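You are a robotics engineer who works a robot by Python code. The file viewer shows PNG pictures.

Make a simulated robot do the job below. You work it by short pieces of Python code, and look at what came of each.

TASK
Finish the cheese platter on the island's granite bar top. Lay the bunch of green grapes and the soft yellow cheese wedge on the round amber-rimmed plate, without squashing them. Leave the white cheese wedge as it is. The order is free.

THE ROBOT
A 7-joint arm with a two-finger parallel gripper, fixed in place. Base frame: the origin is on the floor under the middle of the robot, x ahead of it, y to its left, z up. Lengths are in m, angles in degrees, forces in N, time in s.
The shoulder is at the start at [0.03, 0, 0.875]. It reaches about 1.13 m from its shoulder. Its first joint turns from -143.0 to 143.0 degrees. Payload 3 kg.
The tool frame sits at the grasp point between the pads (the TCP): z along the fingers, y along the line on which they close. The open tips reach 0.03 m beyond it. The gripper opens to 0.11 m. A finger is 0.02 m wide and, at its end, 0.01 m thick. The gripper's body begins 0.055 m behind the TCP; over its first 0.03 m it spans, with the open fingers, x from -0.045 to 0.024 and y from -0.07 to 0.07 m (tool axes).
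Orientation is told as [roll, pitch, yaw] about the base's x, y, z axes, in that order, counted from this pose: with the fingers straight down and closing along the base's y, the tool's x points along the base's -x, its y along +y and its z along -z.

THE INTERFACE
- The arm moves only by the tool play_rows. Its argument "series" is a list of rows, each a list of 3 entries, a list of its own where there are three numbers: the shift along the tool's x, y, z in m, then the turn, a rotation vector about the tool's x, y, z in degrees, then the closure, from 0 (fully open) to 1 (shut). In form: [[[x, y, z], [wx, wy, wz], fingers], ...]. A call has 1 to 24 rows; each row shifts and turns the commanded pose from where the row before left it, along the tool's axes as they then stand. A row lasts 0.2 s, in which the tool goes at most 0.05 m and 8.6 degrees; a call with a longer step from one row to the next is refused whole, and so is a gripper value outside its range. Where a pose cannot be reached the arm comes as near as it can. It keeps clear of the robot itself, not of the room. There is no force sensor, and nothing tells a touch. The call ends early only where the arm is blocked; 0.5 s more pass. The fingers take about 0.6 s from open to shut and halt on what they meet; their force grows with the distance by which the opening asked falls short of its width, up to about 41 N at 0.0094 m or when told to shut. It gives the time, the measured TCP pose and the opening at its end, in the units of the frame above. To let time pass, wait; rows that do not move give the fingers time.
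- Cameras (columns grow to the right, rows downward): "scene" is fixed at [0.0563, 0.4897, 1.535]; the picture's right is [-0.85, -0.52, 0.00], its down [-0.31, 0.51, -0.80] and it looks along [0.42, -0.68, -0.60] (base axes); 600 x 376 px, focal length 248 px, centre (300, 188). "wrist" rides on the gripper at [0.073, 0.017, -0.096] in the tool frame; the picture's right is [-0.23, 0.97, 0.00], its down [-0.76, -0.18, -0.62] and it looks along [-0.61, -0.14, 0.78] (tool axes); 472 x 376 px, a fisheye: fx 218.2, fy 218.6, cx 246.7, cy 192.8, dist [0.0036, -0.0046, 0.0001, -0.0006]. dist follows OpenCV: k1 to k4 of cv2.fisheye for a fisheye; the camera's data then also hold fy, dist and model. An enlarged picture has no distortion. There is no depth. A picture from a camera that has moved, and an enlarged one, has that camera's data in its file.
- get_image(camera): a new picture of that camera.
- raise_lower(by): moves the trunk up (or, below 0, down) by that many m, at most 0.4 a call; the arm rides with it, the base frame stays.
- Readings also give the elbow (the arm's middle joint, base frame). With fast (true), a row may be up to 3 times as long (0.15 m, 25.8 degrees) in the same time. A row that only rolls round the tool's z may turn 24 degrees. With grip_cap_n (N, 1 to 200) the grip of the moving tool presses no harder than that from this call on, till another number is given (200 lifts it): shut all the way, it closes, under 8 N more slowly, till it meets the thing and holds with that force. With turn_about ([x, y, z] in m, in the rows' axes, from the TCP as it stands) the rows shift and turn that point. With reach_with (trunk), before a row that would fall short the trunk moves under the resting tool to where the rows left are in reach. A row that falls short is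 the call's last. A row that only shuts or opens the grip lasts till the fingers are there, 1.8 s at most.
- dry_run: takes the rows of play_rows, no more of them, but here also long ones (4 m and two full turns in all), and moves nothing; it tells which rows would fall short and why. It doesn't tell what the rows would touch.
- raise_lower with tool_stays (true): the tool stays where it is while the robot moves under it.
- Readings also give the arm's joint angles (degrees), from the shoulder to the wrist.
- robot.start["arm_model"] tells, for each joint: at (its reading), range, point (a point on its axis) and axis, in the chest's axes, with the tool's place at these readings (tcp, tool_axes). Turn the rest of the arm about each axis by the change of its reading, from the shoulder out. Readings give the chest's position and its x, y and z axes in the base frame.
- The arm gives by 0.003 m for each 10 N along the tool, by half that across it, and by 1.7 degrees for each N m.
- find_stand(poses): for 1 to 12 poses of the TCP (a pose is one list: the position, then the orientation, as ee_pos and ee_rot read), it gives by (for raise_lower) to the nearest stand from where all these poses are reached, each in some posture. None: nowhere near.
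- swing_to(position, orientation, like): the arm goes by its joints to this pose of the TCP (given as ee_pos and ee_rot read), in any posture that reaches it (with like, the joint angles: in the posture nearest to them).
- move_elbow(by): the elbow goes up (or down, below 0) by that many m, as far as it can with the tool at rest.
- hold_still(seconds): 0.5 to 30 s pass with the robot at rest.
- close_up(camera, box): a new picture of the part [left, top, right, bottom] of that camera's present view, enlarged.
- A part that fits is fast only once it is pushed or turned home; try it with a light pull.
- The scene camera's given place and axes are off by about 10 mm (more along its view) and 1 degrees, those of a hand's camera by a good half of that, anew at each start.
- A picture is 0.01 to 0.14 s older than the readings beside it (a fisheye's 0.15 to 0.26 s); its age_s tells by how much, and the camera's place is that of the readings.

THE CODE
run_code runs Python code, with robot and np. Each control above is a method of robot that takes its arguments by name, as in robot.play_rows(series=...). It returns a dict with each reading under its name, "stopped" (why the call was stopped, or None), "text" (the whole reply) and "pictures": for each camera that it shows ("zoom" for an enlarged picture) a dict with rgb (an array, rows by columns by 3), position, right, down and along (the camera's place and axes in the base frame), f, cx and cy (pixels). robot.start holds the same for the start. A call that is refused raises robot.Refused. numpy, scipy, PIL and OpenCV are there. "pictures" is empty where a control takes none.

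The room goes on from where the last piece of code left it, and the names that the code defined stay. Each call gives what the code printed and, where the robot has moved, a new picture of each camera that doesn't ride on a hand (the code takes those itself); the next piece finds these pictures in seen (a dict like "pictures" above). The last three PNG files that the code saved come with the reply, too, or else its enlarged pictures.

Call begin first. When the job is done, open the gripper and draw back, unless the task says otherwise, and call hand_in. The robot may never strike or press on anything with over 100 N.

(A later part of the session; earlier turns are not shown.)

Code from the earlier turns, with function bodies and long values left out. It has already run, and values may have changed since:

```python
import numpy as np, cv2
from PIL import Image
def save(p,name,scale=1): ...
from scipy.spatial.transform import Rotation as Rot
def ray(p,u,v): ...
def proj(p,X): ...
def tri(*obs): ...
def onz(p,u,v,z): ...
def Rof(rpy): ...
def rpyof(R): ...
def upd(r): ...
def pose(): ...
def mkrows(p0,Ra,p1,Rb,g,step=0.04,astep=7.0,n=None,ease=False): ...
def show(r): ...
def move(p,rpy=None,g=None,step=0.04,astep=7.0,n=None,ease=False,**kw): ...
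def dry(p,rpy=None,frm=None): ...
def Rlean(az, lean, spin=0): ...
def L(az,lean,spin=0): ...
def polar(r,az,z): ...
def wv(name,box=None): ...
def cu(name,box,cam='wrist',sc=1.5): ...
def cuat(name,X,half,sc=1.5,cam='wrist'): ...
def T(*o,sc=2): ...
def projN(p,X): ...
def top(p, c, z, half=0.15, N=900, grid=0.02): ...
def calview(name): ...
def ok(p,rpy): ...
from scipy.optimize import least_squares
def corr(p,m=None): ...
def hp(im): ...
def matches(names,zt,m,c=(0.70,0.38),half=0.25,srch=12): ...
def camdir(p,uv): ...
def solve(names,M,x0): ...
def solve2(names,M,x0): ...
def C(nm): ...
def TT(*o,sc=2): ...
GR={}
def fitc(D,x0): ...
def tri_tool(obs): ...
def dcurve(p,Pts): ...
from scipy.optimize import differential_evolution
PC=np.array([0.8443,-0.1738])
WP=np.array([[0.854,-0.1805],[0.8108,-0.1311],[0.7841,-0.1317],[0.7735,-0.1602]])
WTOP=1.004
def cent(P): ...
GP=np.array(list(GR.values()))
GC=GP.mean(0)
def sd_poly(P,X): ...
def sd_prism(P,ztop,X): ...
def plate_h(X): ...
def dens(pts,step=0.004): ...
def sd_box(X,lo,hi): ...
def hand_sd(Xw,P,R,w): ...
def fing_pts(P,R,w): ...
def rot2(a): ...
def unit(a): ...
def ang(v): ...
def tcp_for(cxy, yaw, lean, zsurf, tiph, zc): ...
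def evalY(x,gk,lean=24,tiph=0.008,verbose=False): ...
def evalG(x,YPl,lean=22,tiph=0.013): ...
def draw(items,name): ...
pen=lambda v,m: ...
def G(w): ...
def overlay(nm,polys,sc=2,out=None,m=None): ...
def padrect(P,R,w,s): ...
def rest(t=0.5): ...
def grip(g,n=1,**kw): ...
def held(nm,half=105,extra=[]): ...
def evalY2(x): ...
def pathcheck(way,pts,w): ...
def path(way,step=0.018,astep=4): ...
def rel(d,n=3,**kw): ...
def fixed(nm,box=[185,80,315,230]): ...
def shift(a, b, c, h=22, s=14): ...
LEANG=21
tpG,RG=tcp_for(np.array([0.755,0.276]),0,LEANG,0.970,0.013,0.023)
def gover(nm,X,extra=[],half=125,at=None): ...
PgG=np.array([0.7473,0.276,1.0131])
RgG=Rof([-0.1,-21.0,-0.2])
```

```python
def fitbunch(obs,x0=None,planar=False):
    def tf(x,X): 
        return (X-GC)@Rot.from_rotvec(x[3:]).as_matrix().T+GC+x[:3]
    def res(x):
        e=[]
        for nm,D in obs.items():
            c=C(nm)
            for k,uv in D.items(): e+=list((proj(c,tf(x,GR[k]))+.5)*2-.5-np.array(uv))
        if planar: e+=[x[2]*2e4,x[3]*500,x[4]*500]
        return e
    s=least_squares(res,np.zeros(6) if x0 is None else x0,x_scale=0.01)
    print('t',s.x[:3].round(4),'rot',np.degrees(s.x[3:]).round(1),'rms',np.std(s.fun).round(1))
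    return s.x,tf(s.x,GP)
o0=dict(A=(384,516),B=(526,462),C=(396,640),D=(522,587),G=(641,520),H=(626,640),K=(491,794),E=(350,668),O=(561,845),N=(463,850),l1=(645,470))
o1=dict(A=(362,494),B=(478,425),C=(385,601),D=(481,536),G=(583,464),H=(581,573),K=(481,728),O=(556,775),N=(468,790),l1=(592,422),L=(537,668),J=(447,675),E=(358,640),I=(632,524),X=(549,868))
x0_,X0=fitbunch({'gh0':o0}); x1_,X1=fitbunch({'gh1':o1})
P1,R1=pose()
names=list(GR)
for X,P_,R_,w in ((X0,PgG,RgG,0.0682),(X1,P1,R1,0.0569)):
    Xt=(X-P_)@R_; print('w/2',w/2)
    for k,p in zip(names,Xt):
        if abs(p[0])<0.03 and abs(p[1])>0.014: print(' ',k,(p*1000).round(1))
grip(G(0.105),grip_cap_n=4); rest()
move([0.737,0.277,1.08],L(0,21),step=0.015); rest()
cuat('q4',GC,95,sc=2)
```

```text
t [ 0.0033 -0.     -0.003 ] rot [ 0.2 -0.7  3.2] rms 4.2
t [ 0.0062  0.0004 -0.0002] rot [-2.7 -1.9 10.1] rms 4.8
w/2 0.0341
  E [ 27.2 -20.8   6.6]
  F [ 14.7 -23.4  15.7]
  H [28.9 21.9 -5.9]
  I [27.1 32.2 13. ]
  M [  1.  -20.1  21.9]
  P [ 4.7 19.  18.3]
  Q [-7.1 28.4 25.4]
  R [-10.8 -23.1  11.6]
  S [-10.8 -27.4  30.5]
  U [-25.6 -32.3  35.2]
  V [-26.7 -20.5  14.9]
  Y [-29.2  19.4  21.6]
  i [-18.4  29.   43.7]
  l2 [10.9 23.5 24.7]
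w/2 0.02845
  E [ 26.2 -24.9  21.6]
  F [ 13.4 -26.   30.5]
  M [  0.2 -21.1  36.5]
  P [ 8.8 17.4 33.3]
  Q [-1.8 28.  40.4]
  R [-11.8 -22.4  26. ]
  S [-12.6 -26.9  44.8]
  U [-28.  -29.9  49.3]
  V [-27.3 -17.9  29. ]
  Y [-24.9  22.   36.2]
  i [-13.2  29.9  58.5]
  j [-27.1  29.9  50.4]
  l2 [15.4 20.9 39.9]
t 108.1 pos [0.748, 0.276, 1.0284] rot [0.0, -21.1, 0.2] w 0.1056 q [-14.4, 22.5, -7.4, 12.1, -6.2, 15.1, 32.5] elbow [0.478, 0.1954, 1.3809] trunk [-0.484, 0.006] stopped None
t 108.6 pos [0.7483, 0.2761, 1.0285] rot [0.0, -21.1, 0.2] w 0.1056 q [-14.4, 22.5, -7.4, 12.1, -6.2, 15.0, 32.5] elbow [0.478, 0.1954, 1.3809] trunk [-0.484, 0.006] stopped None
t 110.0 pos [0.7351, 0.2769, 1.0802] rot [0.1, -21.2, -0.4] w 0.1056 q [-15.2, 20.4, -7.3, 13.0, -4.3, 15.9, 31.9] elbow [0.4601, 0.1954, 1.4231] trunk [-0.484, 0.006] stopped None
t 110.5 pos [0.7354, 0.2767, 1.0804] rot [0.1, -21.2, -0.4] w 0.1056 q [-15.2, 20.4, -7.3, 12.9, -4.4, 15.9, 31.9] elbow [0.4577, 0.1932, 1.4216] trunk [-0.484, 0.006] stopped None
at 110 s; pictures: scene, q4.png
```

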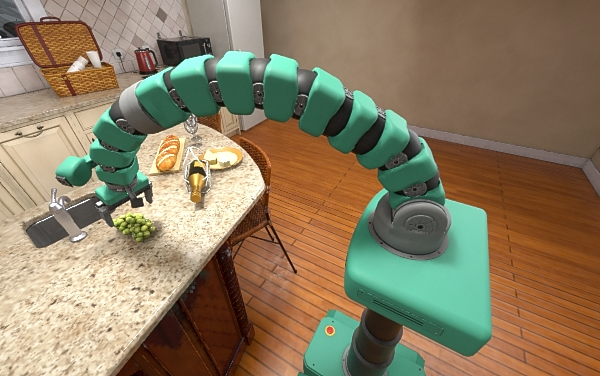

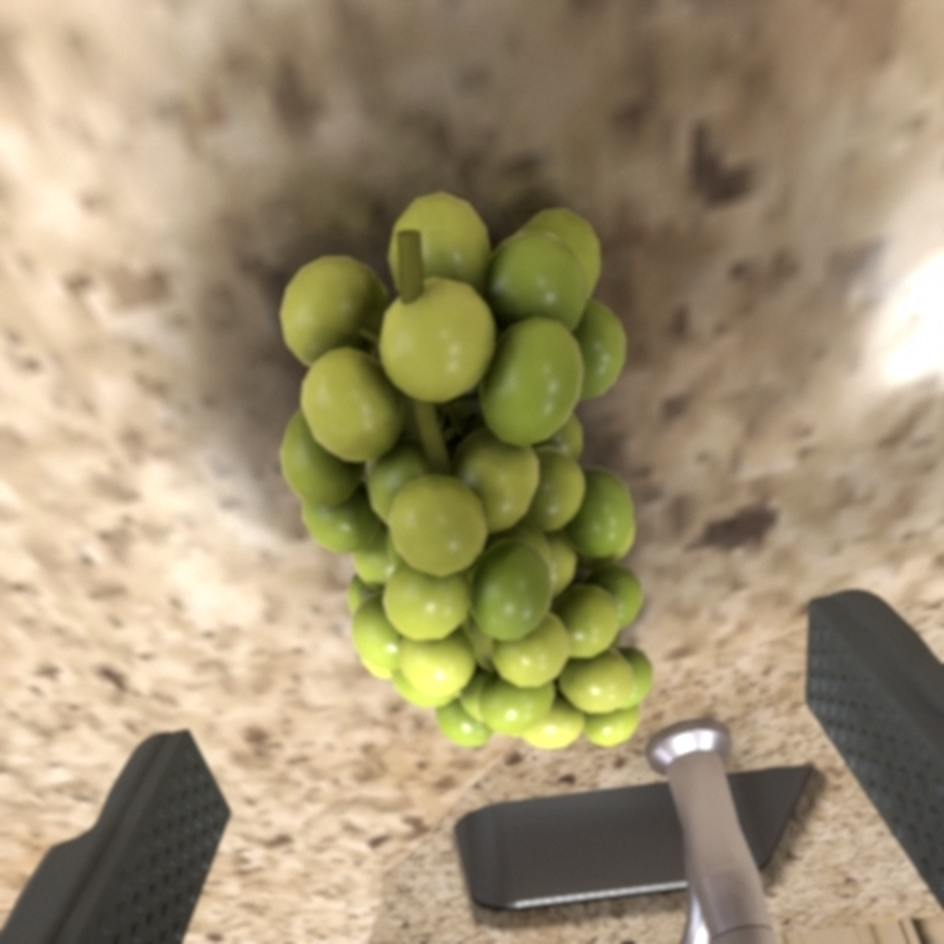

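```python
o4=dict(A=(335,310),B=(440,246),C=(352,404),D=(437,340),G=(538,280),H=(531,380),K=(437,525),O=(511,590),N=(426,598),l1=(553,254),L=(494,478),I=(589,348),E=(324,456),Q=(595,513),T=(436,667),W=(530,650),X=(516,702),Y=(585,620),a=(597,680),Z=(464,720),b=(552,720),P=(547,487))
x4,X4=fitbunch({'q4':o4},planar=True)
B4=dict(zip(names,X4)); print({k:B4[k].round(4) for k in 'QSUi'},X4.mean(0).round(4))
yawB=np.degrees(x4[5])
YPl=np.array([[0.928,-0.183],[0.885,-0.115],[0.848,-0.115],[0.832,-0.1355],[0.8425,-0.1525]])
RB=Rlean(yawB-3,LEANG)
mid=(B4['Q']+B4['S'])/2
tS=RB.T@(B4['S']-mid); tpB=mid-RB@np.array([-0.004-tS[0],0,0.0215-tS[2]])
XtB=(X4-tpB)@RB
print(tpB,'lowest tip',fing_pts(tpB,RB,0.07)[:,2].min())
for k,p in zip(names,XtB):
    if abs(p[0])<0.03 and abs(p[1])>0.014: print(' ',k,(p*1000).round(1))
def plate_h(X):
    r=np.linalg.norm(X[:,:2]-PC,axis=1)
    return np.where(r>0.1,0.97,np.interp(r,[0.06,0.0732,0.097],[0.9755,0.9778,0.992]))
def Rplace(yaw,roll,lean=LEANG):
    return Rot.from_euler('z',yaw,degrees=True).as_matrix()@Rot.from_euler('x',-roll,degrees=True).as_matrix()@Rlean(0,lean)
def evalG2(x,Xt,w=0.076):
    R=Rplace(x[2],x[3]); tp=np.r_[x[:2],1.02]; X=tp+Xt@R.T
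    dz=(X[:,2]-0.0092-plate_h(X)).min(); tp=tp-[0,0,dz]; X=tp+Xt@R.T; F=fing_pts(tp,R,w)
    o=dict(white=sd_prism(WP,WTOP,X).min()-0.0095,yel=sd_prism(YPl,1.002,X).min()-0.0095,fwhite=sd_prism(WP,WTOP,F).min(),fyel=sd_prism(YPl,1.002,F).min(),fplate=(F[:,2]-plate_h(F)).min(),rmax=np.linalg.norm(X[:,:2]-PC,axis=1).max()+0.0095,rc=np.linalg.norm(X[:,:2].mean(0)-PC),low=X[:,2].min()-0.0092-0.9755)
    return o,X,tp,R
def optG(Xt,seed,bounds=[(.79,.89),(-.25,-.19),(-40,25),(0,8)],w=0.076):
    def cost(x):
        g=evalG2(x,Xt,w)[0]
        return 5*(pen(g['white'],.006)+pen(g['yel'],.004)+pen(g['fwhite'],.003)+pen(g['fyel'],.003)+pen(g['fplate'],.001))+0.5*g['rmax']+0.7*g['rc']+0.0003*x[3]
    s=differential_evolution(cost,bounds,maxiter=70,popsize=14,seed=seed,polish=False,tol=1e-5)
    g,X,tg,Rg_=evalG2(s.x,Xt,w); print(round(s.fun,4),s.x.round(4),tg.round(4),{k:round(float(v),4) for k,v in g.items()}); return s.x,X,tg,Rg_
for i,b in enumerate(([(.79,.84),(-.25,-.19),(-40,25),(0,8)],[(.845,.9),(-.25,-.19),(-40,25),(0,8)])):
    xs,X,tg,Rg_=optG(XtB,1,b); draw([('poly',YPl),('gr',X),('pts',fing_pts(tg,Rg_,0.076))],'lay%d.png'%i)
```

```text
t [ 0.0031  0.     -0.    ] rot [-0.2 -0.1  9.6] rms 3.3
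{'Q': array([0.76  , 0.3044, 0.9946]), 'S': array([0.7712, 0.2495, 0.9917]), 'U': array([0.7872, 0.2463, 0.9925]), 'i': array([0.7768, 0.3067, 0.9814])} [0.7606 0.2789 1.0035]
[0.75666295 0.2758732  1.01034924] lowest tip 0.9787581432470185
  F [ 21.3 -23.7   6.5]
  M [  7.7 -20.5  12.9]
  P [11.2 18.7  9.7]
  Q [-0.5 27.9 17.1]
  R [ -4.3 -23.4   2.7]
  S [ -4.  -27.9  21.5]
  U [-18.7 -32.9  26.3]
  V [-20.1 -20.9   6.1]
  Y [-22.7  19.   13.4]
  h [-29.9 -19.7  23.9]
  i [-11.6  28.3  35.4]
  j [-25.6  26.4  27.7]
  l2 [17.5 23.1 16.1]
0.0896 [ 0.8326 -0.2281 -1.2833  7.0858] [ 0.8326 -0.2281  1.0194] {'white': 0.0143, 'yel': 0.0252, 'fwhite': 0.003, 'fyel': 0.0239, 'fplate': 0.001, 'rmax': 0.1004, 'rc': 0.0532, 'low': 0.0}
0.092 [ 0.845  -0.2313 11.751   7.3271] [ 0.845  -0.2313  1.0195] {'white': 0.0145, 'yel': 0.0121, 'fwhite': 0.003, 'fyel': 0.025, 'fplate': 0.001, 'rmax': 0.1023, 'rc': 0.0552, 'low': 0.0}
at 110 s; pictures: lay0.png, lay1.png
```

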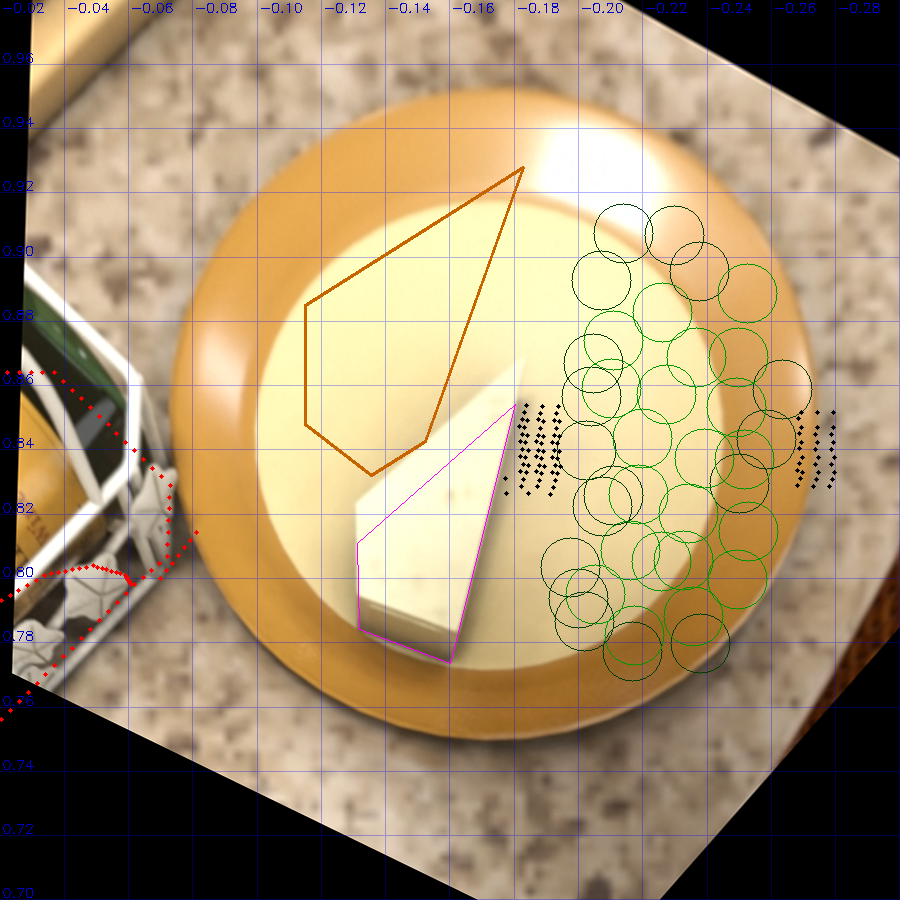

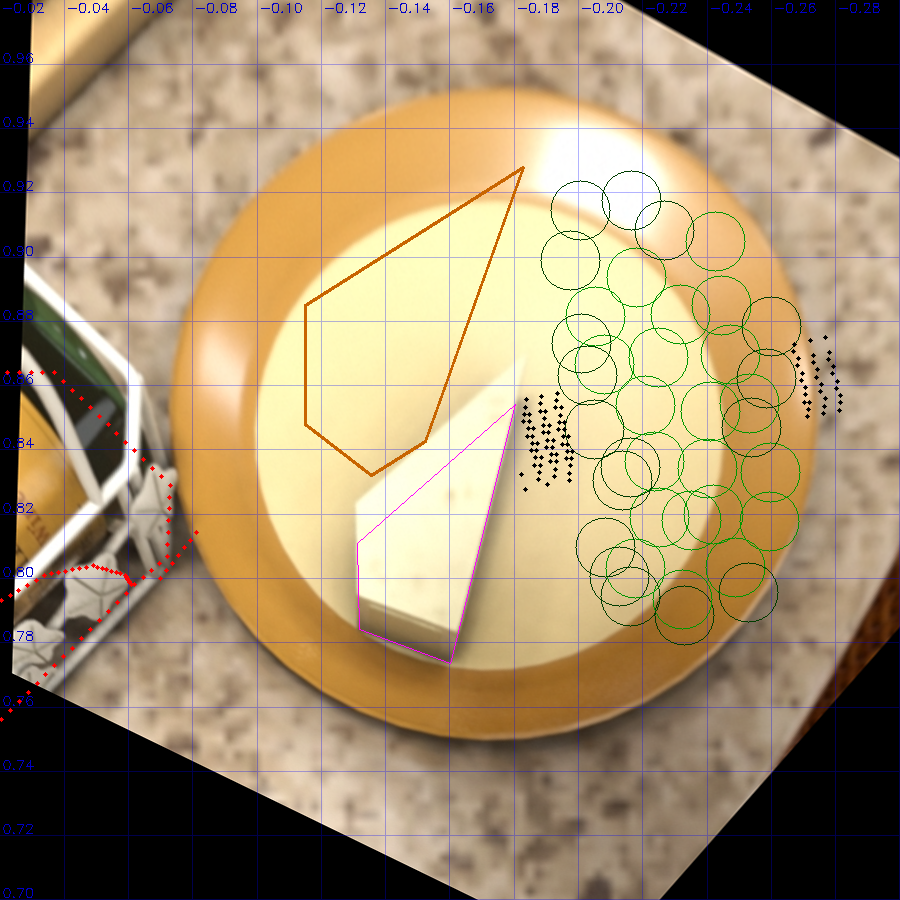

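```python
rpB=[float(a) for a in rpyof(RB)]
move(tpB+[-0.006,0,0.045],rpB,step=0.015); rest()
move(tpB+[0,0,0.006],rpB,step=0.008); rest()
move(tpB,rpB,step=0.003); rest()
gover('q5',X4,[(padrect(tpB,RB,0.105,s),(0,0,255),True) for s in (-1,1)],half=140)
grip(G(0.088),grip_cap_n=3)
grip(1.0,grip_cap_n=3); rest(0.5)
grip(1.0,2,grip_cap_n=4.5); rest(0.5)
fixed('gh0',[150,10,340,230])
```

```text
t 111.3 pos [0.7506, 0.2763, 1.0558] rot [-0.2, -20.6, 6.8] w 0.1056 q [-14.9, 21.7, -6.3, 12.0, -2.8, 15.6, 22.1] elbow [0.4728, 0.1874, 1.395] trunk [-0.484, 0.006] stopped None
t 111.8 pos [0.7522, 0.2767, 1.0546] rot [-0.2, -20.7, 6.7] w 0.1056 q [-14.8, 21.8, -6.3, 12.0, -2.8, 15.6, 22.1] elbow [0.4761, 0.1849, 1.4007] trunk [-0.484, 0.006] stopped None
t 113.2 pos [0.7557, 0.2759, 1.0178] rot [0.1, -21.1, 6.6] w 0.1056 q [-14.4, 23.0, -6.5, 11.8, -3.9, 14.4, 23.0] elbow [0.4844, 0.1888, 1.3708] trunk [-0.484, 0.006] stopped None
t 113.7 pos [0.7559, 0.2756, 1.0174] rot [0.1, -21.1, 6.6] w 0.1056 q [-14.4, 23.0, -6.5, 11.9, -3.9, 14.4, 23.0] elbow [0.485, 0.1843, 1.3682] trunk [-0.484, 0.006] stopped None
t 114.7 pos [0.7558, 0.2752, 1.0114] rot [0.1, -21.1, 6.6] w 0.1056 q [-14.3, 23.3, -6.5, 11.8, -4.2, 14.2, 23.2] elbow [0.4889, 0.1868, 1.3658] trunk [-0.484, 0.006] stopped None
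t 115.2 pos [0.7558, 0.2753, 1.0114] rot [0.1, -21.1, 6.6] w 0.1056 q [-14.3, 23.3, -6.5, 11.8, -4.2, 14.2, 23.2] elbow [0.4889, 0.1868, 1.3658] trunk [-0.484, 0.006] stopped None
t 117.0 pos [0.7559, 0.2756, 1.0114] rot [0.4, -21.3, 6.6] w 0.0885 q [-14.3, 23.2, -6.5, 11.9, -4.0, 14.1, 23.1] elbow [0.4857, 0.185, 1.3636] trunk [-0.484, 0.006] stopped None
t 119.3 pos [0.7571, 0.2766, 1.0098] rot [0.2, -21.0, 6.6] w 0.068 q [-14.3, 23.3, -6.4, 11.8, -3.8, 14.2, 22.8] elbow [0.4875, 0.1859, 1.3638] trunk [-0.484, 0.006] stopped None
t 119.8 pos [0.7571, 0.2766, 1.0098] rot [0.2, -21.0, 6.6] w 0.0677 q [-14.3, 23.3, -6.4, 11.8, -3.8, 14.2, 22.8] elbow [0.4875, 0.1859, 1.3638] trunk [-0.484, 0.006] stopped None
t 120.2 pos [0.7571, 0.2766, 1.0098] rot [0.2, -21.0, 6.6] w 0.0677 q [-14.3, 23.3, -6.4, 11.8, -3.8, 14.2, 22.8] elbow [0.4875, 0.1859, 1.3638] trunk [-0.484, 0.006] stopped None
t 120.7 pos [0.7571, 0.2766, 1.0098] rot [0.2, -21.0, 6.6] w 0.0677 q [-14.3, 23.3, -6.4, 11.8, -3.8, 14.2, 22.8] elbow [0.4875, 0.1859, 1.3638] trunk [-0.484, 0.006] stopped None
at 121 s; pictures: scene, q5.png, gh0.png
```

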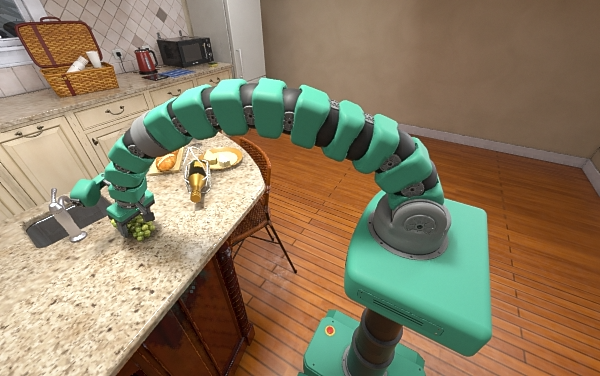

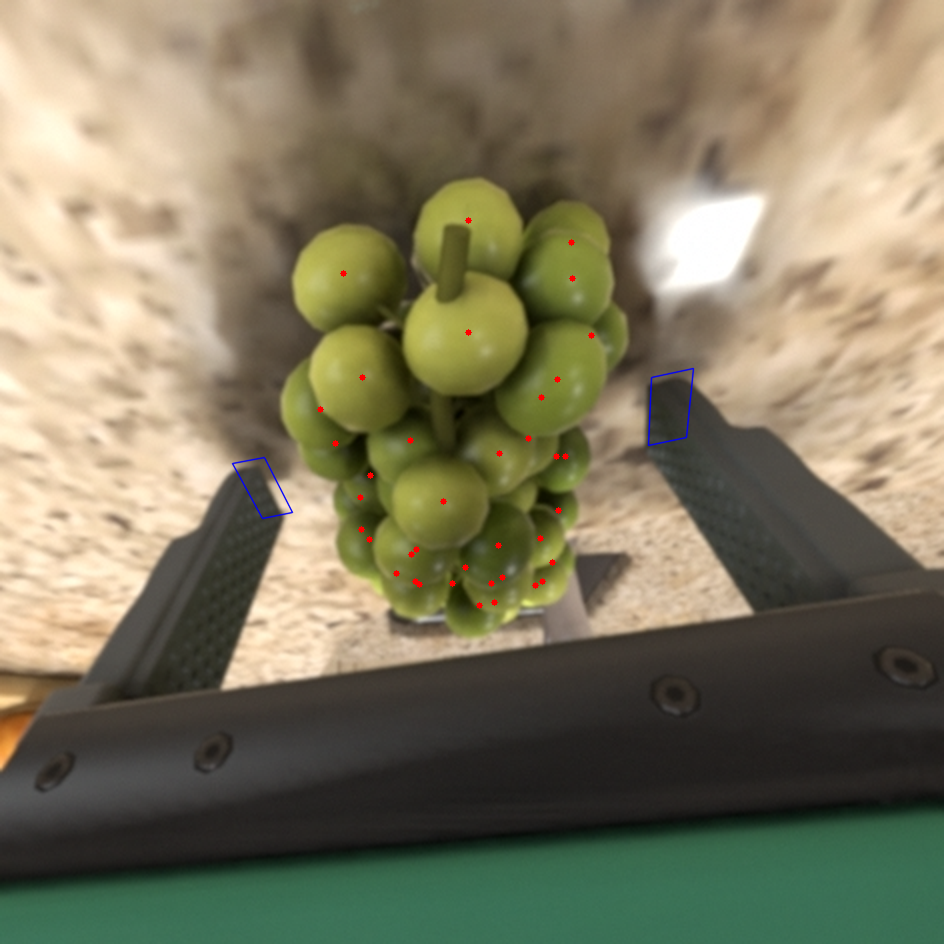

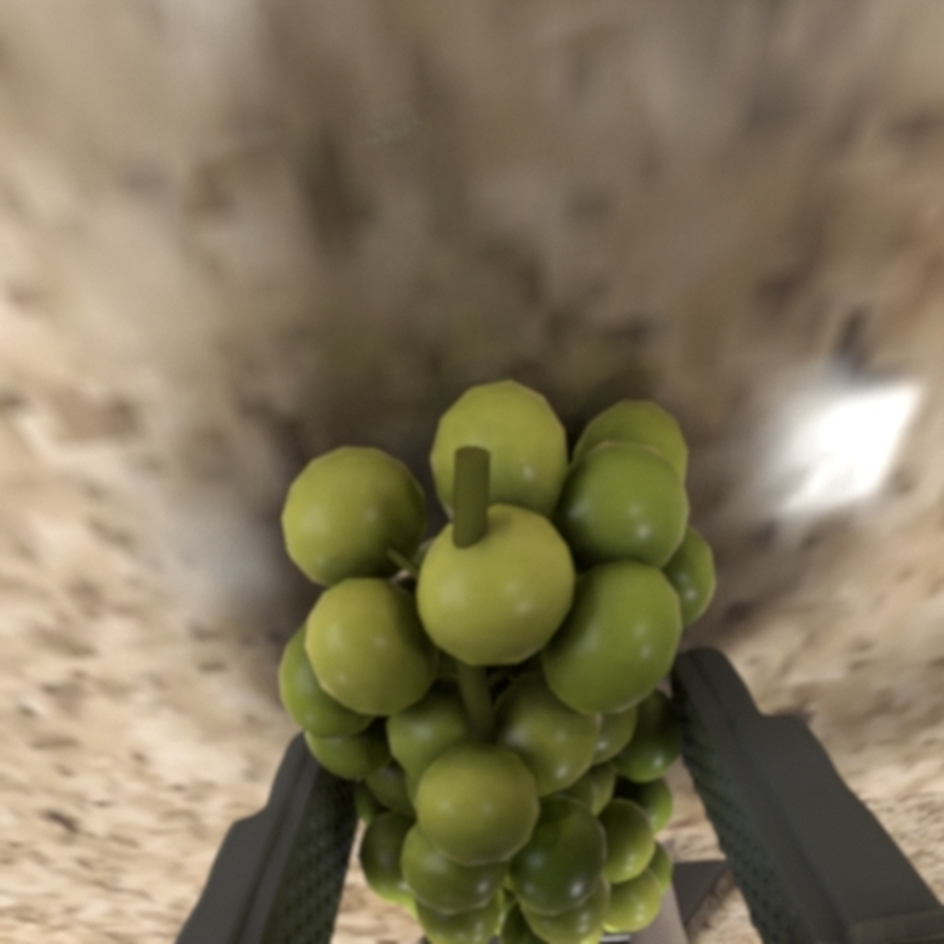

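```python
o0=dict(A=(353,516),B=(499,450),C=(371,645),D=(495,585),G=(622,505),H=(612,637),K=(476,803),E=(330,680),O=(558,852),N=(452,860),l1=(630,455),L=(546,735),J=(440,738),Q=(640,735))
x0_,X0=fitbunch({'gh0':o0},x4,planar=True)
Pq,Rq=pose(); Xt0=(X0-Pq)@Rq
for k,p in zip(names,Xt0):
    if abs(p[0])<0.03 and abs(p[1])>0.014: print(' ',k,(p*1000).round(1))
rel([0,0,0.006],4); rest(1.0)
fixed('gh1',[150,10,340,230])
print([shift('gh0','gh1',c,h=20,s=25) for c in ((495,585),(353,516),(476,803),(612,637))])
```

```text
t [ 0.0053 -0.0011 -0.0004] rot [-0.5 -1.  12. ] rms 6.2
  F [ 18.8 -26.7   7.4]
  M [  5.2 -23.   13.5]
  P [10.5 16.1 10.1]
  Q [-1.  25.8 17.3]
  R [ -6.7 -25.4   3.1]
  S [ -6.9 -29.8  22. ]
  T [-10.8 -14.4  -9.4]
  U [-21.9 -34.1  26.6]
  V [-22.4 -22.3   6.3]
  Y [-23.5  17.8  13.3]
  i [-12.4  26.7  35.4]
  j [-26.3  25.5  27.5]
  l2 [16.8 20.2 16.6]
t 122.4 pos [0.7557, 0.2749, 1.016] rot [0.1, -21.0, 6.6] w 0.0676 q [-14.3, 23.1, -6.4, 11.8, -3.6, 14.4, 22.7] elbow [0.4892, 0.1861, 1.3696] trunk [-0.484, 0.006] stopped None
t 123.4 pos [0.7556, 0.275, 1.016] rot [0.2, -20.9, 6.5] w 0.0676 q [-14.4, 23.1, -6.4, 11.8, -3.6, 14.4, 22.7] elbow [0.4892, 0.1861, 1.3696] trunk [-0.484, 0.006] stopped None
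[(-20, -50, 0.79), (-8, -34, 0.99), (-14, -46, 0.99), (-22, -46, 0.98)]
at 123 s; pictures: scene, gh1.png
```

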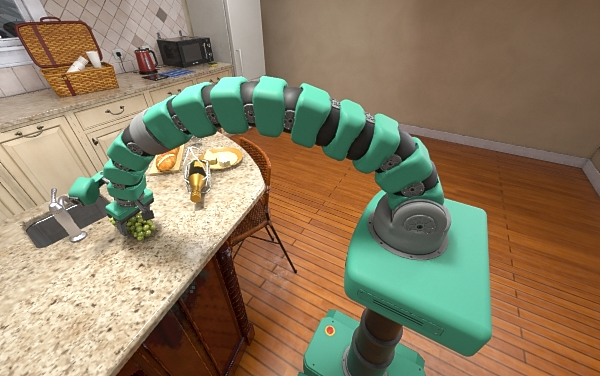

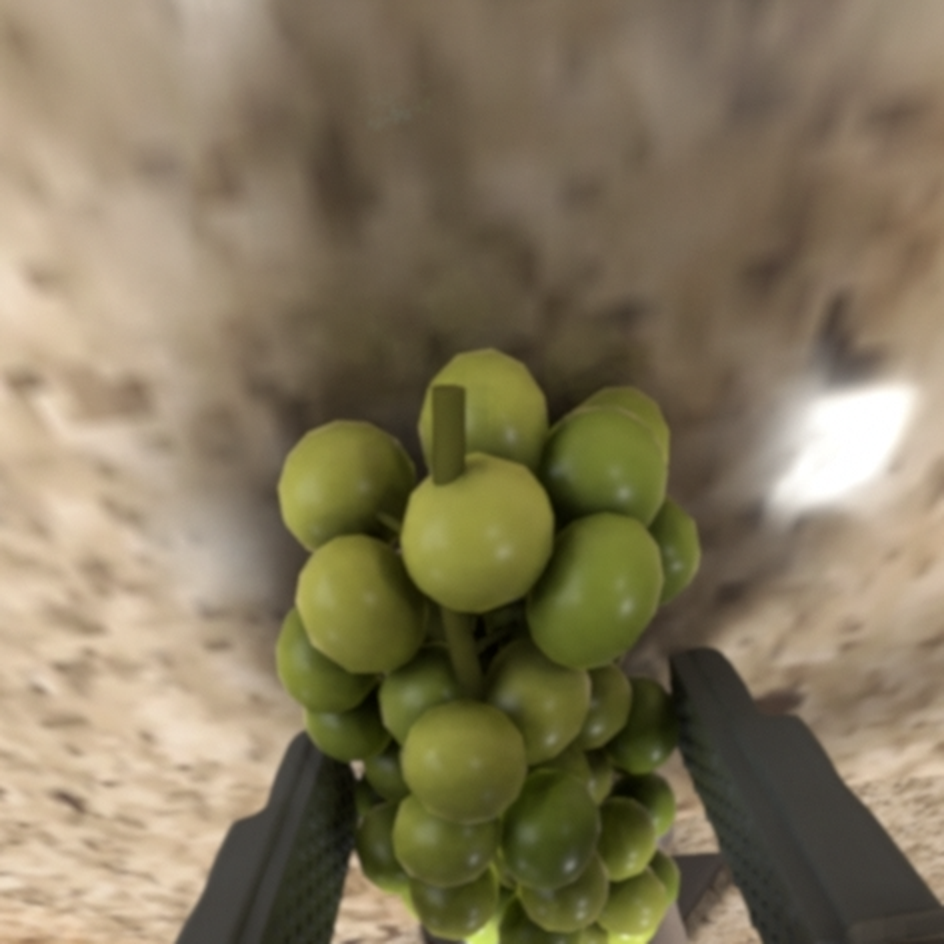

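```python
o1=dict(A=(346,486),B=(483,415),C=(362,603),D=(477,532),G=(602,470),H=(594,591),K=(464,761),E=(330,655),O=(549,828),N=(445,838),l1=(612,440),L=(538,700),J=(432,700),Q=(630,725),I=(658,550),P=(592,705),F=(348,715),Y=(615,838))
x1_,X1=fitbunch({'gh1':o1},x4)
Pq,Rq=pose(); Xt1=(X1-Pq)@Rq
for k,p,pw_ in zip(names,Xt1,X1-X0):
    if k in 'QSUiAdlM' or k=='l1': print(' ',k,(p*1000).round(1),(pw_*1000).round(1))
cu('s1',[105,195,175,255],cam='scene',sc=2)
```

```text
t [ 0.005  -0.0013  0.0026] rot [-1.4 -6.8 12.6] rms 5.2
  A [ 53.9 -13.1   7.8] [ 1.3 -0.9 -2.4]
  M [  4.1 -21.9  17.6] [ 0.8 -0.3  2.8]
  Q [-1.6 26.9 21.2] [ 0.3 -0.2  2.7]
  S [ -8.9 -28.6  24.7] [ 1.1 -0.1  4.4]
  U [-24.4 -32.7  27.7] [1.  0.1 6.1]
  d [-69.1  20.3  32.9] [-0.6  0.6  9.6]
  i [-14.7  27.9  38.2] [ 1.5 -0.1  4.4]
  l1 [47.  27.4 24.8] [ 2.3 -0.8 -1.9]
at 123 s; pictures: s1.png
```

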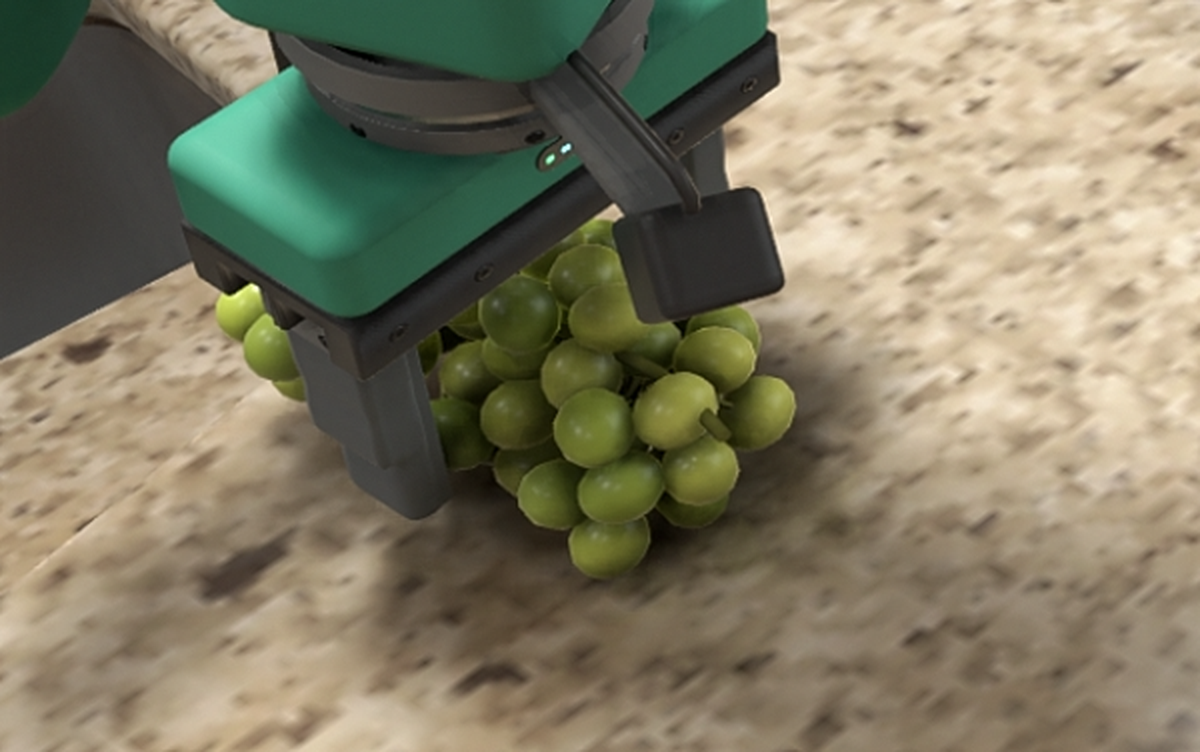

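```python
rel([0,0,-0.006],4); rest(0.5)
grip(G(0.10),grip_cap_n=4); rest(0.5)
move([0.742,0.276,1.075],rpB,step=0.012); rest()
cuat('q6',GC,95,sc=2)
RBERRY=0.008
def gapfun(xc,yaw,tiph,lean=21,Xw=GP,hw=0.0095):
    tp,R=tcp_for(np.array([xc,0.277]),yaw,lean,0.970,tiph,0.025); Xt=(Xw-tp)@R
    dx=np.maximum(np.abs(Xt[:,0])-hw,0); dz=np.maximum(Xt[:,2]-0.029,0); d2=RBERRY**2-dx**2-dz**2
    e=np.where(d2>0,np.sqrt(np.maximum(d2,0)),-1)
    return Xt[:,1]+e,-(Xt[:,1]-e),Xt,tp,R
for tiph in (0.009,):
    print('yaw\\x',*['%5.0f'%(x*1000) for x in np.arange(0.734,0.772,0.002)])
    for yaw in range(-30,25,4):
        print('%5d'%yaw,*['%5.1f'%(1000*sum(a.max() for a in gapfun(x,yaw,tiph)[:2])) for x in np.arange(0.734,0.772,0.002)])
```

```text
t 124.4 pos [0.7568, 0.2761, 1.0103] rot [0.2, -20.9, 6.5] w 0.0674 q [-14.3, 23.3, -6.4, 11.8, -3.8, 14.3, 23.0] elbow [0.4858, 0.1844, 1.3657] trunk [-0.484, 0.006] stopped None
t 124.9 pos [0.7568, 0.276, 1.0103] rot [0.2, -21.0, 6.7] w 0.0674 q [-14.3, 23.3, -6.4, 11.8, -3.8, 14.3, 23.0] elbow [0.4858, 0.1844, 1.3657] trunk [-0.484, 0.006] stopped None
t 125.5 pos [0.7566, 0.2758, 1.0102] rot [-0.1, -21.1, 6.7] w 0.1002 q [-14.3, 23.3, -6.6, 11.8, -4.4, 14.2, 23.6] elbow [0.4874, 0.1911, 1.3656] trunk [-0.484, 0.006] stopped None
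t 126.0 pos [0.7566, 0.2758, 1.0101] rot [-0.2, -21.1, 6.7] w 0.1002 q [-14.3, 23.3, -6.6, 11.8, -4.4, 14.2, 23.5] elbow [0.4874, 0.1911, 1.3656] trunk [-0.484, 0.006] stopped None
t 127.7 pos [0.7411, 0.2762, 1.0762] rot [0.4, -21.1, 6.6] w 0.1002 q [-15.3, 20.5, -6.2, 13.1, -1.5, 15.2, 21.4] elbow [0.463, 0.1842, 1.4205] trunk [-0.484, 0.006] stopped None
t 128.2 pos [0.7409, 0.2762, 1.0762] rot [0.4, -21.2, 6.7] w 0.1002 q [-15.3, 20.5, -6.2, 13.0, -1.5, 15.2, 21.4] elbow [0.463, 0.1842, 1.4205] trunk [-0.484, 0.006] stopped None
yaw\x   734   736   738   740   742   744   746   748   750   752   754   756   758   760   762   764   766   768   770   772
  -30  77.3  77.3  77.3  77.3  81.0  82.4  83.1  83.4  83.1  82.3  80.9  82.4  83.4  83.9  83.9  83.4  82.5  80.9  76.8  74.6
  -26  76.0  76.2  76.3  76.3  76.3  76.9  79.3  79.6  78.8  78.5  78.9  79.2  80.1  81.0  81.1  80.2  78.0  74.8  74.8  74.8
  -22  73.6  74.5  74.9  74.9  74.9  74.5  73.6  74.2  75.8  76.5  77.0  77.4  77.4  77.0  76.4  74.5  74.6  74.7  74.7  74.7
  -18  69.8  71.7  72.7  73.2  72.9  72.1  72.1  72.1  72.1  73.8  74.6  74.8  74.5  73.3  72.9  73.1  73.8  74.2  74.3  74.3
  -14  65.5  67.3  69.5  70.5  71.1  71.3  71.3  71.3  71.3  71.3  71.2  71.3  71.8  72.3  72.6  72.9  73.2  73.3  73.9  75.0
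  -10  68.6  66.9  65.6  68.1  69.4  70.0  70.2  70.2  70.2  69.8  70.5  70.8  70.9  71.5  72.0  72.4  72.7  74.6  75.7  76.3
   -6  70.7  69.9  68.3  64.6  66.7  68.0  68.6  68.8  70.3  71.2  71.5  71.5  71.5  71.5  71.5  72.9  74.9  76.0  76.6  76.8
   -2  71.9  71.7  70.9  69.5  66.4  65.0  68.2  70.5  71.5  71.9  71.9  71.9  71.9  71.9  74.7  76.1  76.9  77.2  77.2  77.0
    2  72.6  72.6  72.4  71.7  70.4  71.7  68.8  70.9  71.9  72.0  72.0  72.0  73.7  76.3  77.5  78.2  78.4  78.4  78.4  78.4
    6  73.0  73.0  73.0  75.2  78.3  78.7  77.3  70.0  71.2  71.8  71.9  75.5  77.6  78.6  79.2  79.2  79.2  79.2  79.2  79.2
   10  73.2  73.3  78.2  81.2  82.6  82.9  82.2  80.4  70.7  71.5  76.8  78.6  79.4  79.8  79.8  79.8  79.8  79.8  79.8  79.8
   14  74.2  80.8  83.3  84.5  85.2  85.3  85.0  84.3  87.5  86.8  79.7  80.3  80.5  80.2  80.1  80.1  80.1  80.1  80.1  80.1
   18  85.3  86.2  86.1  86.6  86.7  86.7  86.7  93.7  94.8  94.6  92.9  81.7  81.7  81.7  81.4  80.7  80.1  80.1  80.1  80.1
   22  90.0  90.5  90.0  88.6  87.7  94.7  96.8  98.0  98.6  98.4  97.6  96.2  93.1  82.6  82.6  82.3  81.7  80.4  79.7  79.7
at 128 s; pictures: scene, q6.png
```

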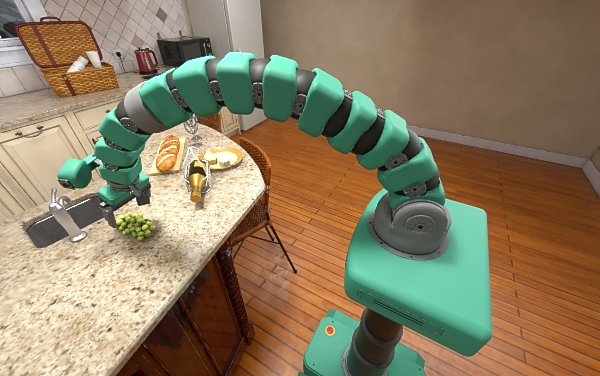

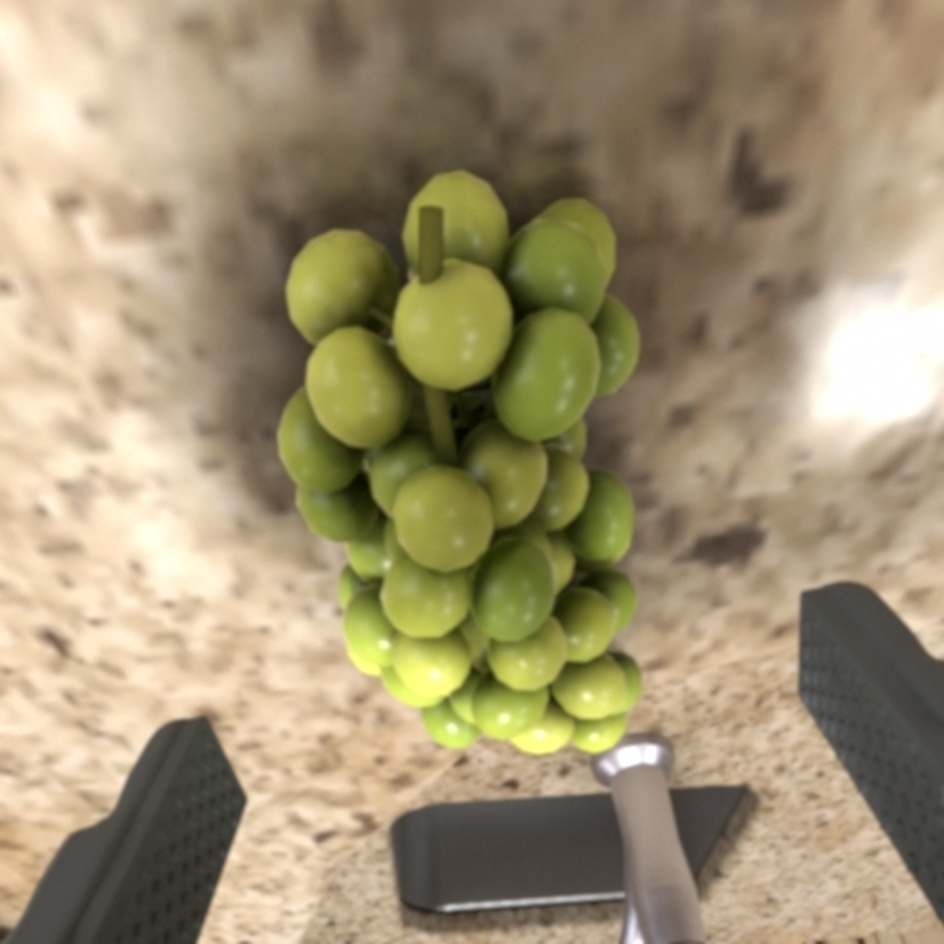

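```python
o6=dict(A=(341,286),B=(456,226),C=(357,386),D=(453,323),G=(555,270),H=(546,374),K=(443,518),O=(513,590),N=(427,594),l1=(570,244),L=(500,474),I=(601,344),E=(321,438),Q=(594,516),T=(431,664),W=(526,652),X=(510,706),Y=(585,623),a=(589,686),Z=(450,721),b=(542,724),P=(549,486))
x6,X6=fitbunch({'q6':o6},x4,planar=True)
def togo(x,xc,yaw,tiph):
    l,r_,Xt,tp,R=gapfun(xc,yaw,tiph)
    print('left',[(k,round(1000*(l.max()-v),1)) for k,v in zip(names,l) if l.max()-v<0.005],'right',[(k,round(1000*(r_.max()-v),1)) for k,v in zip(names,r_) if r_.max()-v<0.005])
    tp=tp+R[:,1]*(l.max()-r_.max())/2
    Rz=Rot.from_rotvec([0,0,x[5]]).as_matrix()
    return Rz@(tp-GC)+GC+np.r_[x[:2],0],Rz@R
tpB,RB=togo(x6,0.747,-6,0.009); rpB=[float(a) for a in rpyof(RB)]; print(tpB,rpB)
move(tpB+[-0.004,0,0.04],rpB,g=G(0.105),step=0.015); rest()
move(tpB+[0,0,0.006],rpB,step=0.008); rest()
move(tpB,rpB,step=0.003); rest()
grip(G(0.088),grip_cap_n=3)
grip(1.0,grip_cap_n=3); rest(0.5)
grip(1.0,2,grip_cap_n=5); rest(0.5)
fixed('gh0',[150,10,340,230])
Pq0,Rq0=pose()
rel([0,0,0.006],4); rest(1.0)
fixed('gh1',[150,10,340,230])
print([shift('gh0','gh1',c,h=20,s=25) for c in ((495,585),(353,516),(476,803),(612,637))])
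```

```text
t [ 0.0036 -0.0014 -0.0001] rot [-0.3 -0.1 12.9] rms 3.8
left [('Q', np.float64(0.0))] right [('F', np.float64(0.0)), ('M', np.float64(4.0)), ('S', np.float64(1.4))]
[0.74513865 0.2745452  1.01059109] [-3.975693351829396e-16, -20.999999999999993, 6.934359622889104]
t 129.0 pos [0.7402, 0.2738, 1.0495] rot [-0.3, -20.7, 6.9] w 0.1053 q [-14.8, 21.3, -6.7, 13.0, -2.6, 14.7, 22.6] elbow [0.4709, 0.1858, 1.4001] trunk [-0.484, 0.006] stopped None
t 129.5 pos [0.7402, 0.2738, 1.0498] rot [-0.4, -20.8, 6.9] w 0.1053 q [-14.8, 21.3, -6.7, 13.1, -2.6, 14.7, 22.6] elbow [0.4709, 0.1858, 1.4001] trunk [-0.484, 0.006] stopped None
t 130.8 pos [0.7463, 0.2754, 1.0177] rot [0.3, -20.9, 6.7] w 0.1053 q [-14.4, 22.5, -6.7, 12.8, -3.1, 13.7, 23.0] elbow [0.4775, 0.185, 1.3769] trunk [-0.484, 0.006] stopped None
t 131.3 pos [0.746, 0.2757, 1.0178] rot [0.3, -21.0, 6.7] w 0.1053 q [-14.4, 22.5, -6.7, 12.8, -3.0, 13.7, 23.0] elbow [0.4799, 0.1895, 1.3725] trunk [-0.484, 0.006] stopped None
t 132.2 pos [0.7443, 0.2742, 1.0081] rot [-0.1, -21.1, 7.2] w 0.1053 q [-14.3, 22.6, -6.9, 13.0, -3.6, 13.3, 23.1] elbow [0.4814, 0.1868, 1.3714] trunk [-0.484, 0.006] stopped None
t 132.7 pos [0.7449, 0.2749, 1.0096] rot [-0.1, -21.1, 7.2] w 0.1053 q [-14.2, 22.6, -6.9, 13.0, -3.6, 13.3, 23.0] elbow [0.4821, 0.1879, 1.3694] trunk [-0.484, 0.006] stopped None
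t 134.3 pos [0.7447, 0.2744, 1.0097] rot [-0.1, -20.9, 7.3] w 0.0872 q [-14.2, 22.6, -6.9, 12.9, -3.5, 13.4, 22.8] elbow [0.4821, 0.1879, 1.3694] trunk [-0.484, 0.006] stopped None
t 136.9 pos [0.7451, 0.2745, 1.0098] rot [0.2, -20.9, 7.3] w 0.0605 q [-14.3, 22.6, -6.7, 12.9, -3.1, 13.4, 22.3] elbow [0.4825, 0.1877, 1.3697] trunk [-0.484, 0.006] stopped None
t 137.4 pos [0.7451, 0.2746, 1.0098] rot [0.1, -20.9, 7.3] w 0.0606 q [-14.3, 22.6, -6.7, 12.9, -3.1, 13.4, 22.4] elbow [0.4825, 0.1877, 1.3697] trunk [-0.484, 0.006] stopped None
t 138.0 pos [0.7447, 0.2748, 1.0098] rot [0.2, -21.0, 7.3] w 0.0606 q [-14.3, 22.6, -6.8, 13.0, -3.2, 13.3, 22.5] elbow [0.4788, 0.1904, 1.3704] trunk [-0.484, 0.006] stopped None
t 138.5 pos [0.7446, 0.2748, 1.0098] rot [0.2, -21.0, 7.3] w 0.0606 q [-14.3, 22.6, -6.8, 13.0, -3.2, 13.3, 22.5] elbow [0.4788, 0.1904, 1.3704] trunk [-0.484, 0.006] stopped None
t 139.9 pos [0.7458, 0.2746, 1.015] rot [-0.4, -20.9, 7.5] w 0.0577 q [-14.2, 22.5, -6.9, 12.8, -3.5, 13.7, 22.7] elbow [0.4795, 0.1905, 1.3733] trunk [-0.484, 0.006] stopped None
t 140.9 pos [0.7457, 0.2746, 1.015] rot [-0.4, -20.9, 7.5] w 0.0577 q [-14.2, 22.5, -6.9, 12.8, -3.5, 13.7, 22.7] elbow [0.4795, 0.1905, 1.3733] trunk [-0.484, 0.006] stopped None
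[(4, -16, 0.95), (12, -12, 0.86), (10, -16, 0.98), (4, -20, 0.99)]
at 141 s; pictures: scene, gh0.png, gh1.png
```

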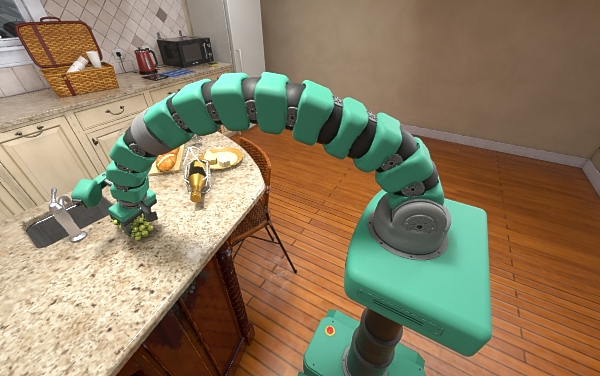

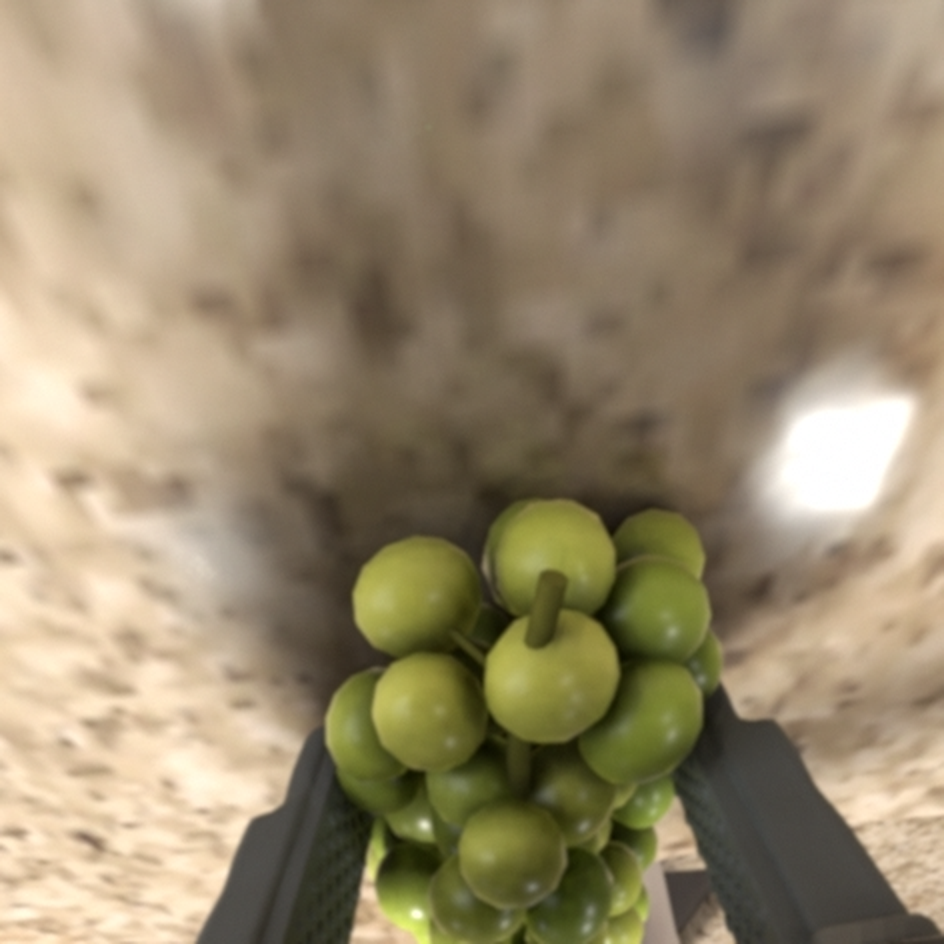

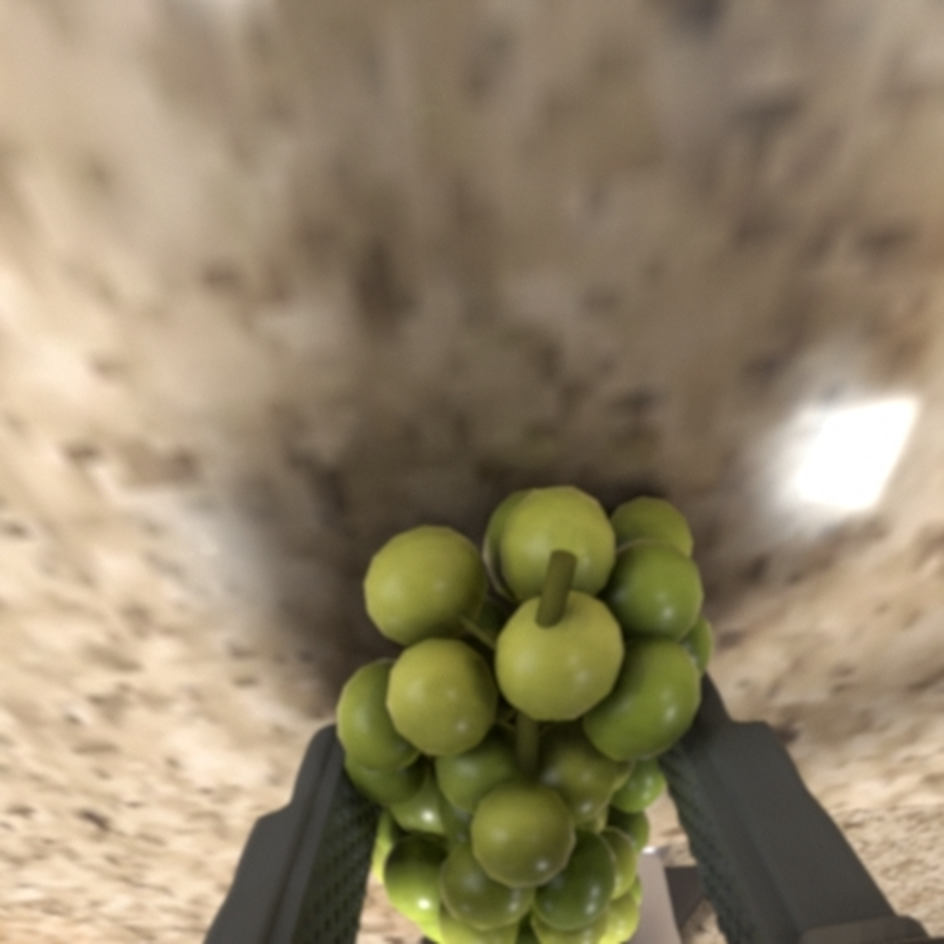

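```python
o0=dict(A=(417,596),B=(555,556),C=(429,711),D=(552,675),G=(655,608),H=(641,721),K=(512,853),E=(374,724),O=(568,895),N=(478,898),l1=(657,555),L=(570,795),J=(470,790),R=(415,885))
o1=dict(A=(425,585),B=(557,545),C=(441,696),D=(559,655),G=(650,590),H=(641,700),K=(523,833),E=(384,715),O=(572,878),N=(487,882),l1=(650,540),L=(575,775),J=(480,772),R=(425,880))
x0_,X0=fitbunch({'gh0':o0},x6); x1_,X1=fitbunch({'gh1':o1},x6)
Pq,Rq=pose(); Xt1=(X1-Pq)@Rq; Xt0=(X0-Pq0)@Rq0
print('tool moved',Pq-Pq0)
for k,p0,p,pw_ in zip(names,Xt0,Xt1,X1-X0):
    if (abs(p[0])<0.026 and abs(p[1])>0.014) or k in 'Ad': print(' ',k,(p0*1000).round(1),(p*1000).round(1),(pw_*1000).round(1))
cu('s1',[105,195,175,255],cam='scene',sc=2)
```

```text
t [ 0.0106 -0.0005 -0.003 ] rot [-0.3 -1.4  7.3] rms 4.8
t [0.0128 0.0004 0.0002] rot [-3.3 -2.4  7.3] rms 5.3
tool moved [ 0.0011 -0.0002  0.0052]
  A [38.8 -7.9  7.6] [38.3 -7.4 10.4] [2.4 0.4 2.9]
  E [ 17.7 -21.1   6.8] [ 17.1 -20.1   8.7] [2.2 0.8 3.8]
  F [  5.2 -24.6  15.6] [  4.4 -23.8  17.2] [2.3 0.6 4.2]
  H [17.4 22.1 -4.2] [17.5 23.5 -0.5] [2.1 1.3 1.5]
  I [14.9 31.7 15. ] [14.9 32.3 19.1] [2.4 0.4 1.1]
  M [ -8.6 -22.3  21.8] [ -9.5 -21.5  23.2] [2.3 0.5 4.3]
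  P [-6.9 17.2 19.6] [-7.1 17.9 22.7] [2.4 0.6 2.2]
  Q [-19.2  25.6  26.9] [-19.5  26.3  30.2] [2.4 0.4 1.9]
  R [-20.2 -25.4  11.2] [-21.  -24.1  12.4] [2.  1.3 4.6]
  S [-20.1 -30.4  29.9] [-21.3 -29.8  30.9] [2.4 0.4 4.9]
  d [-84.2  11.5  44.7] [-84.9  12.5  46.4] [2.3 0.7 3.6]
  l2 [-1.  21.7 26.2] [-1.3 22.1 29.6] [2.5 0.1 1.9]
at 141 s; pictures: s1.png
```

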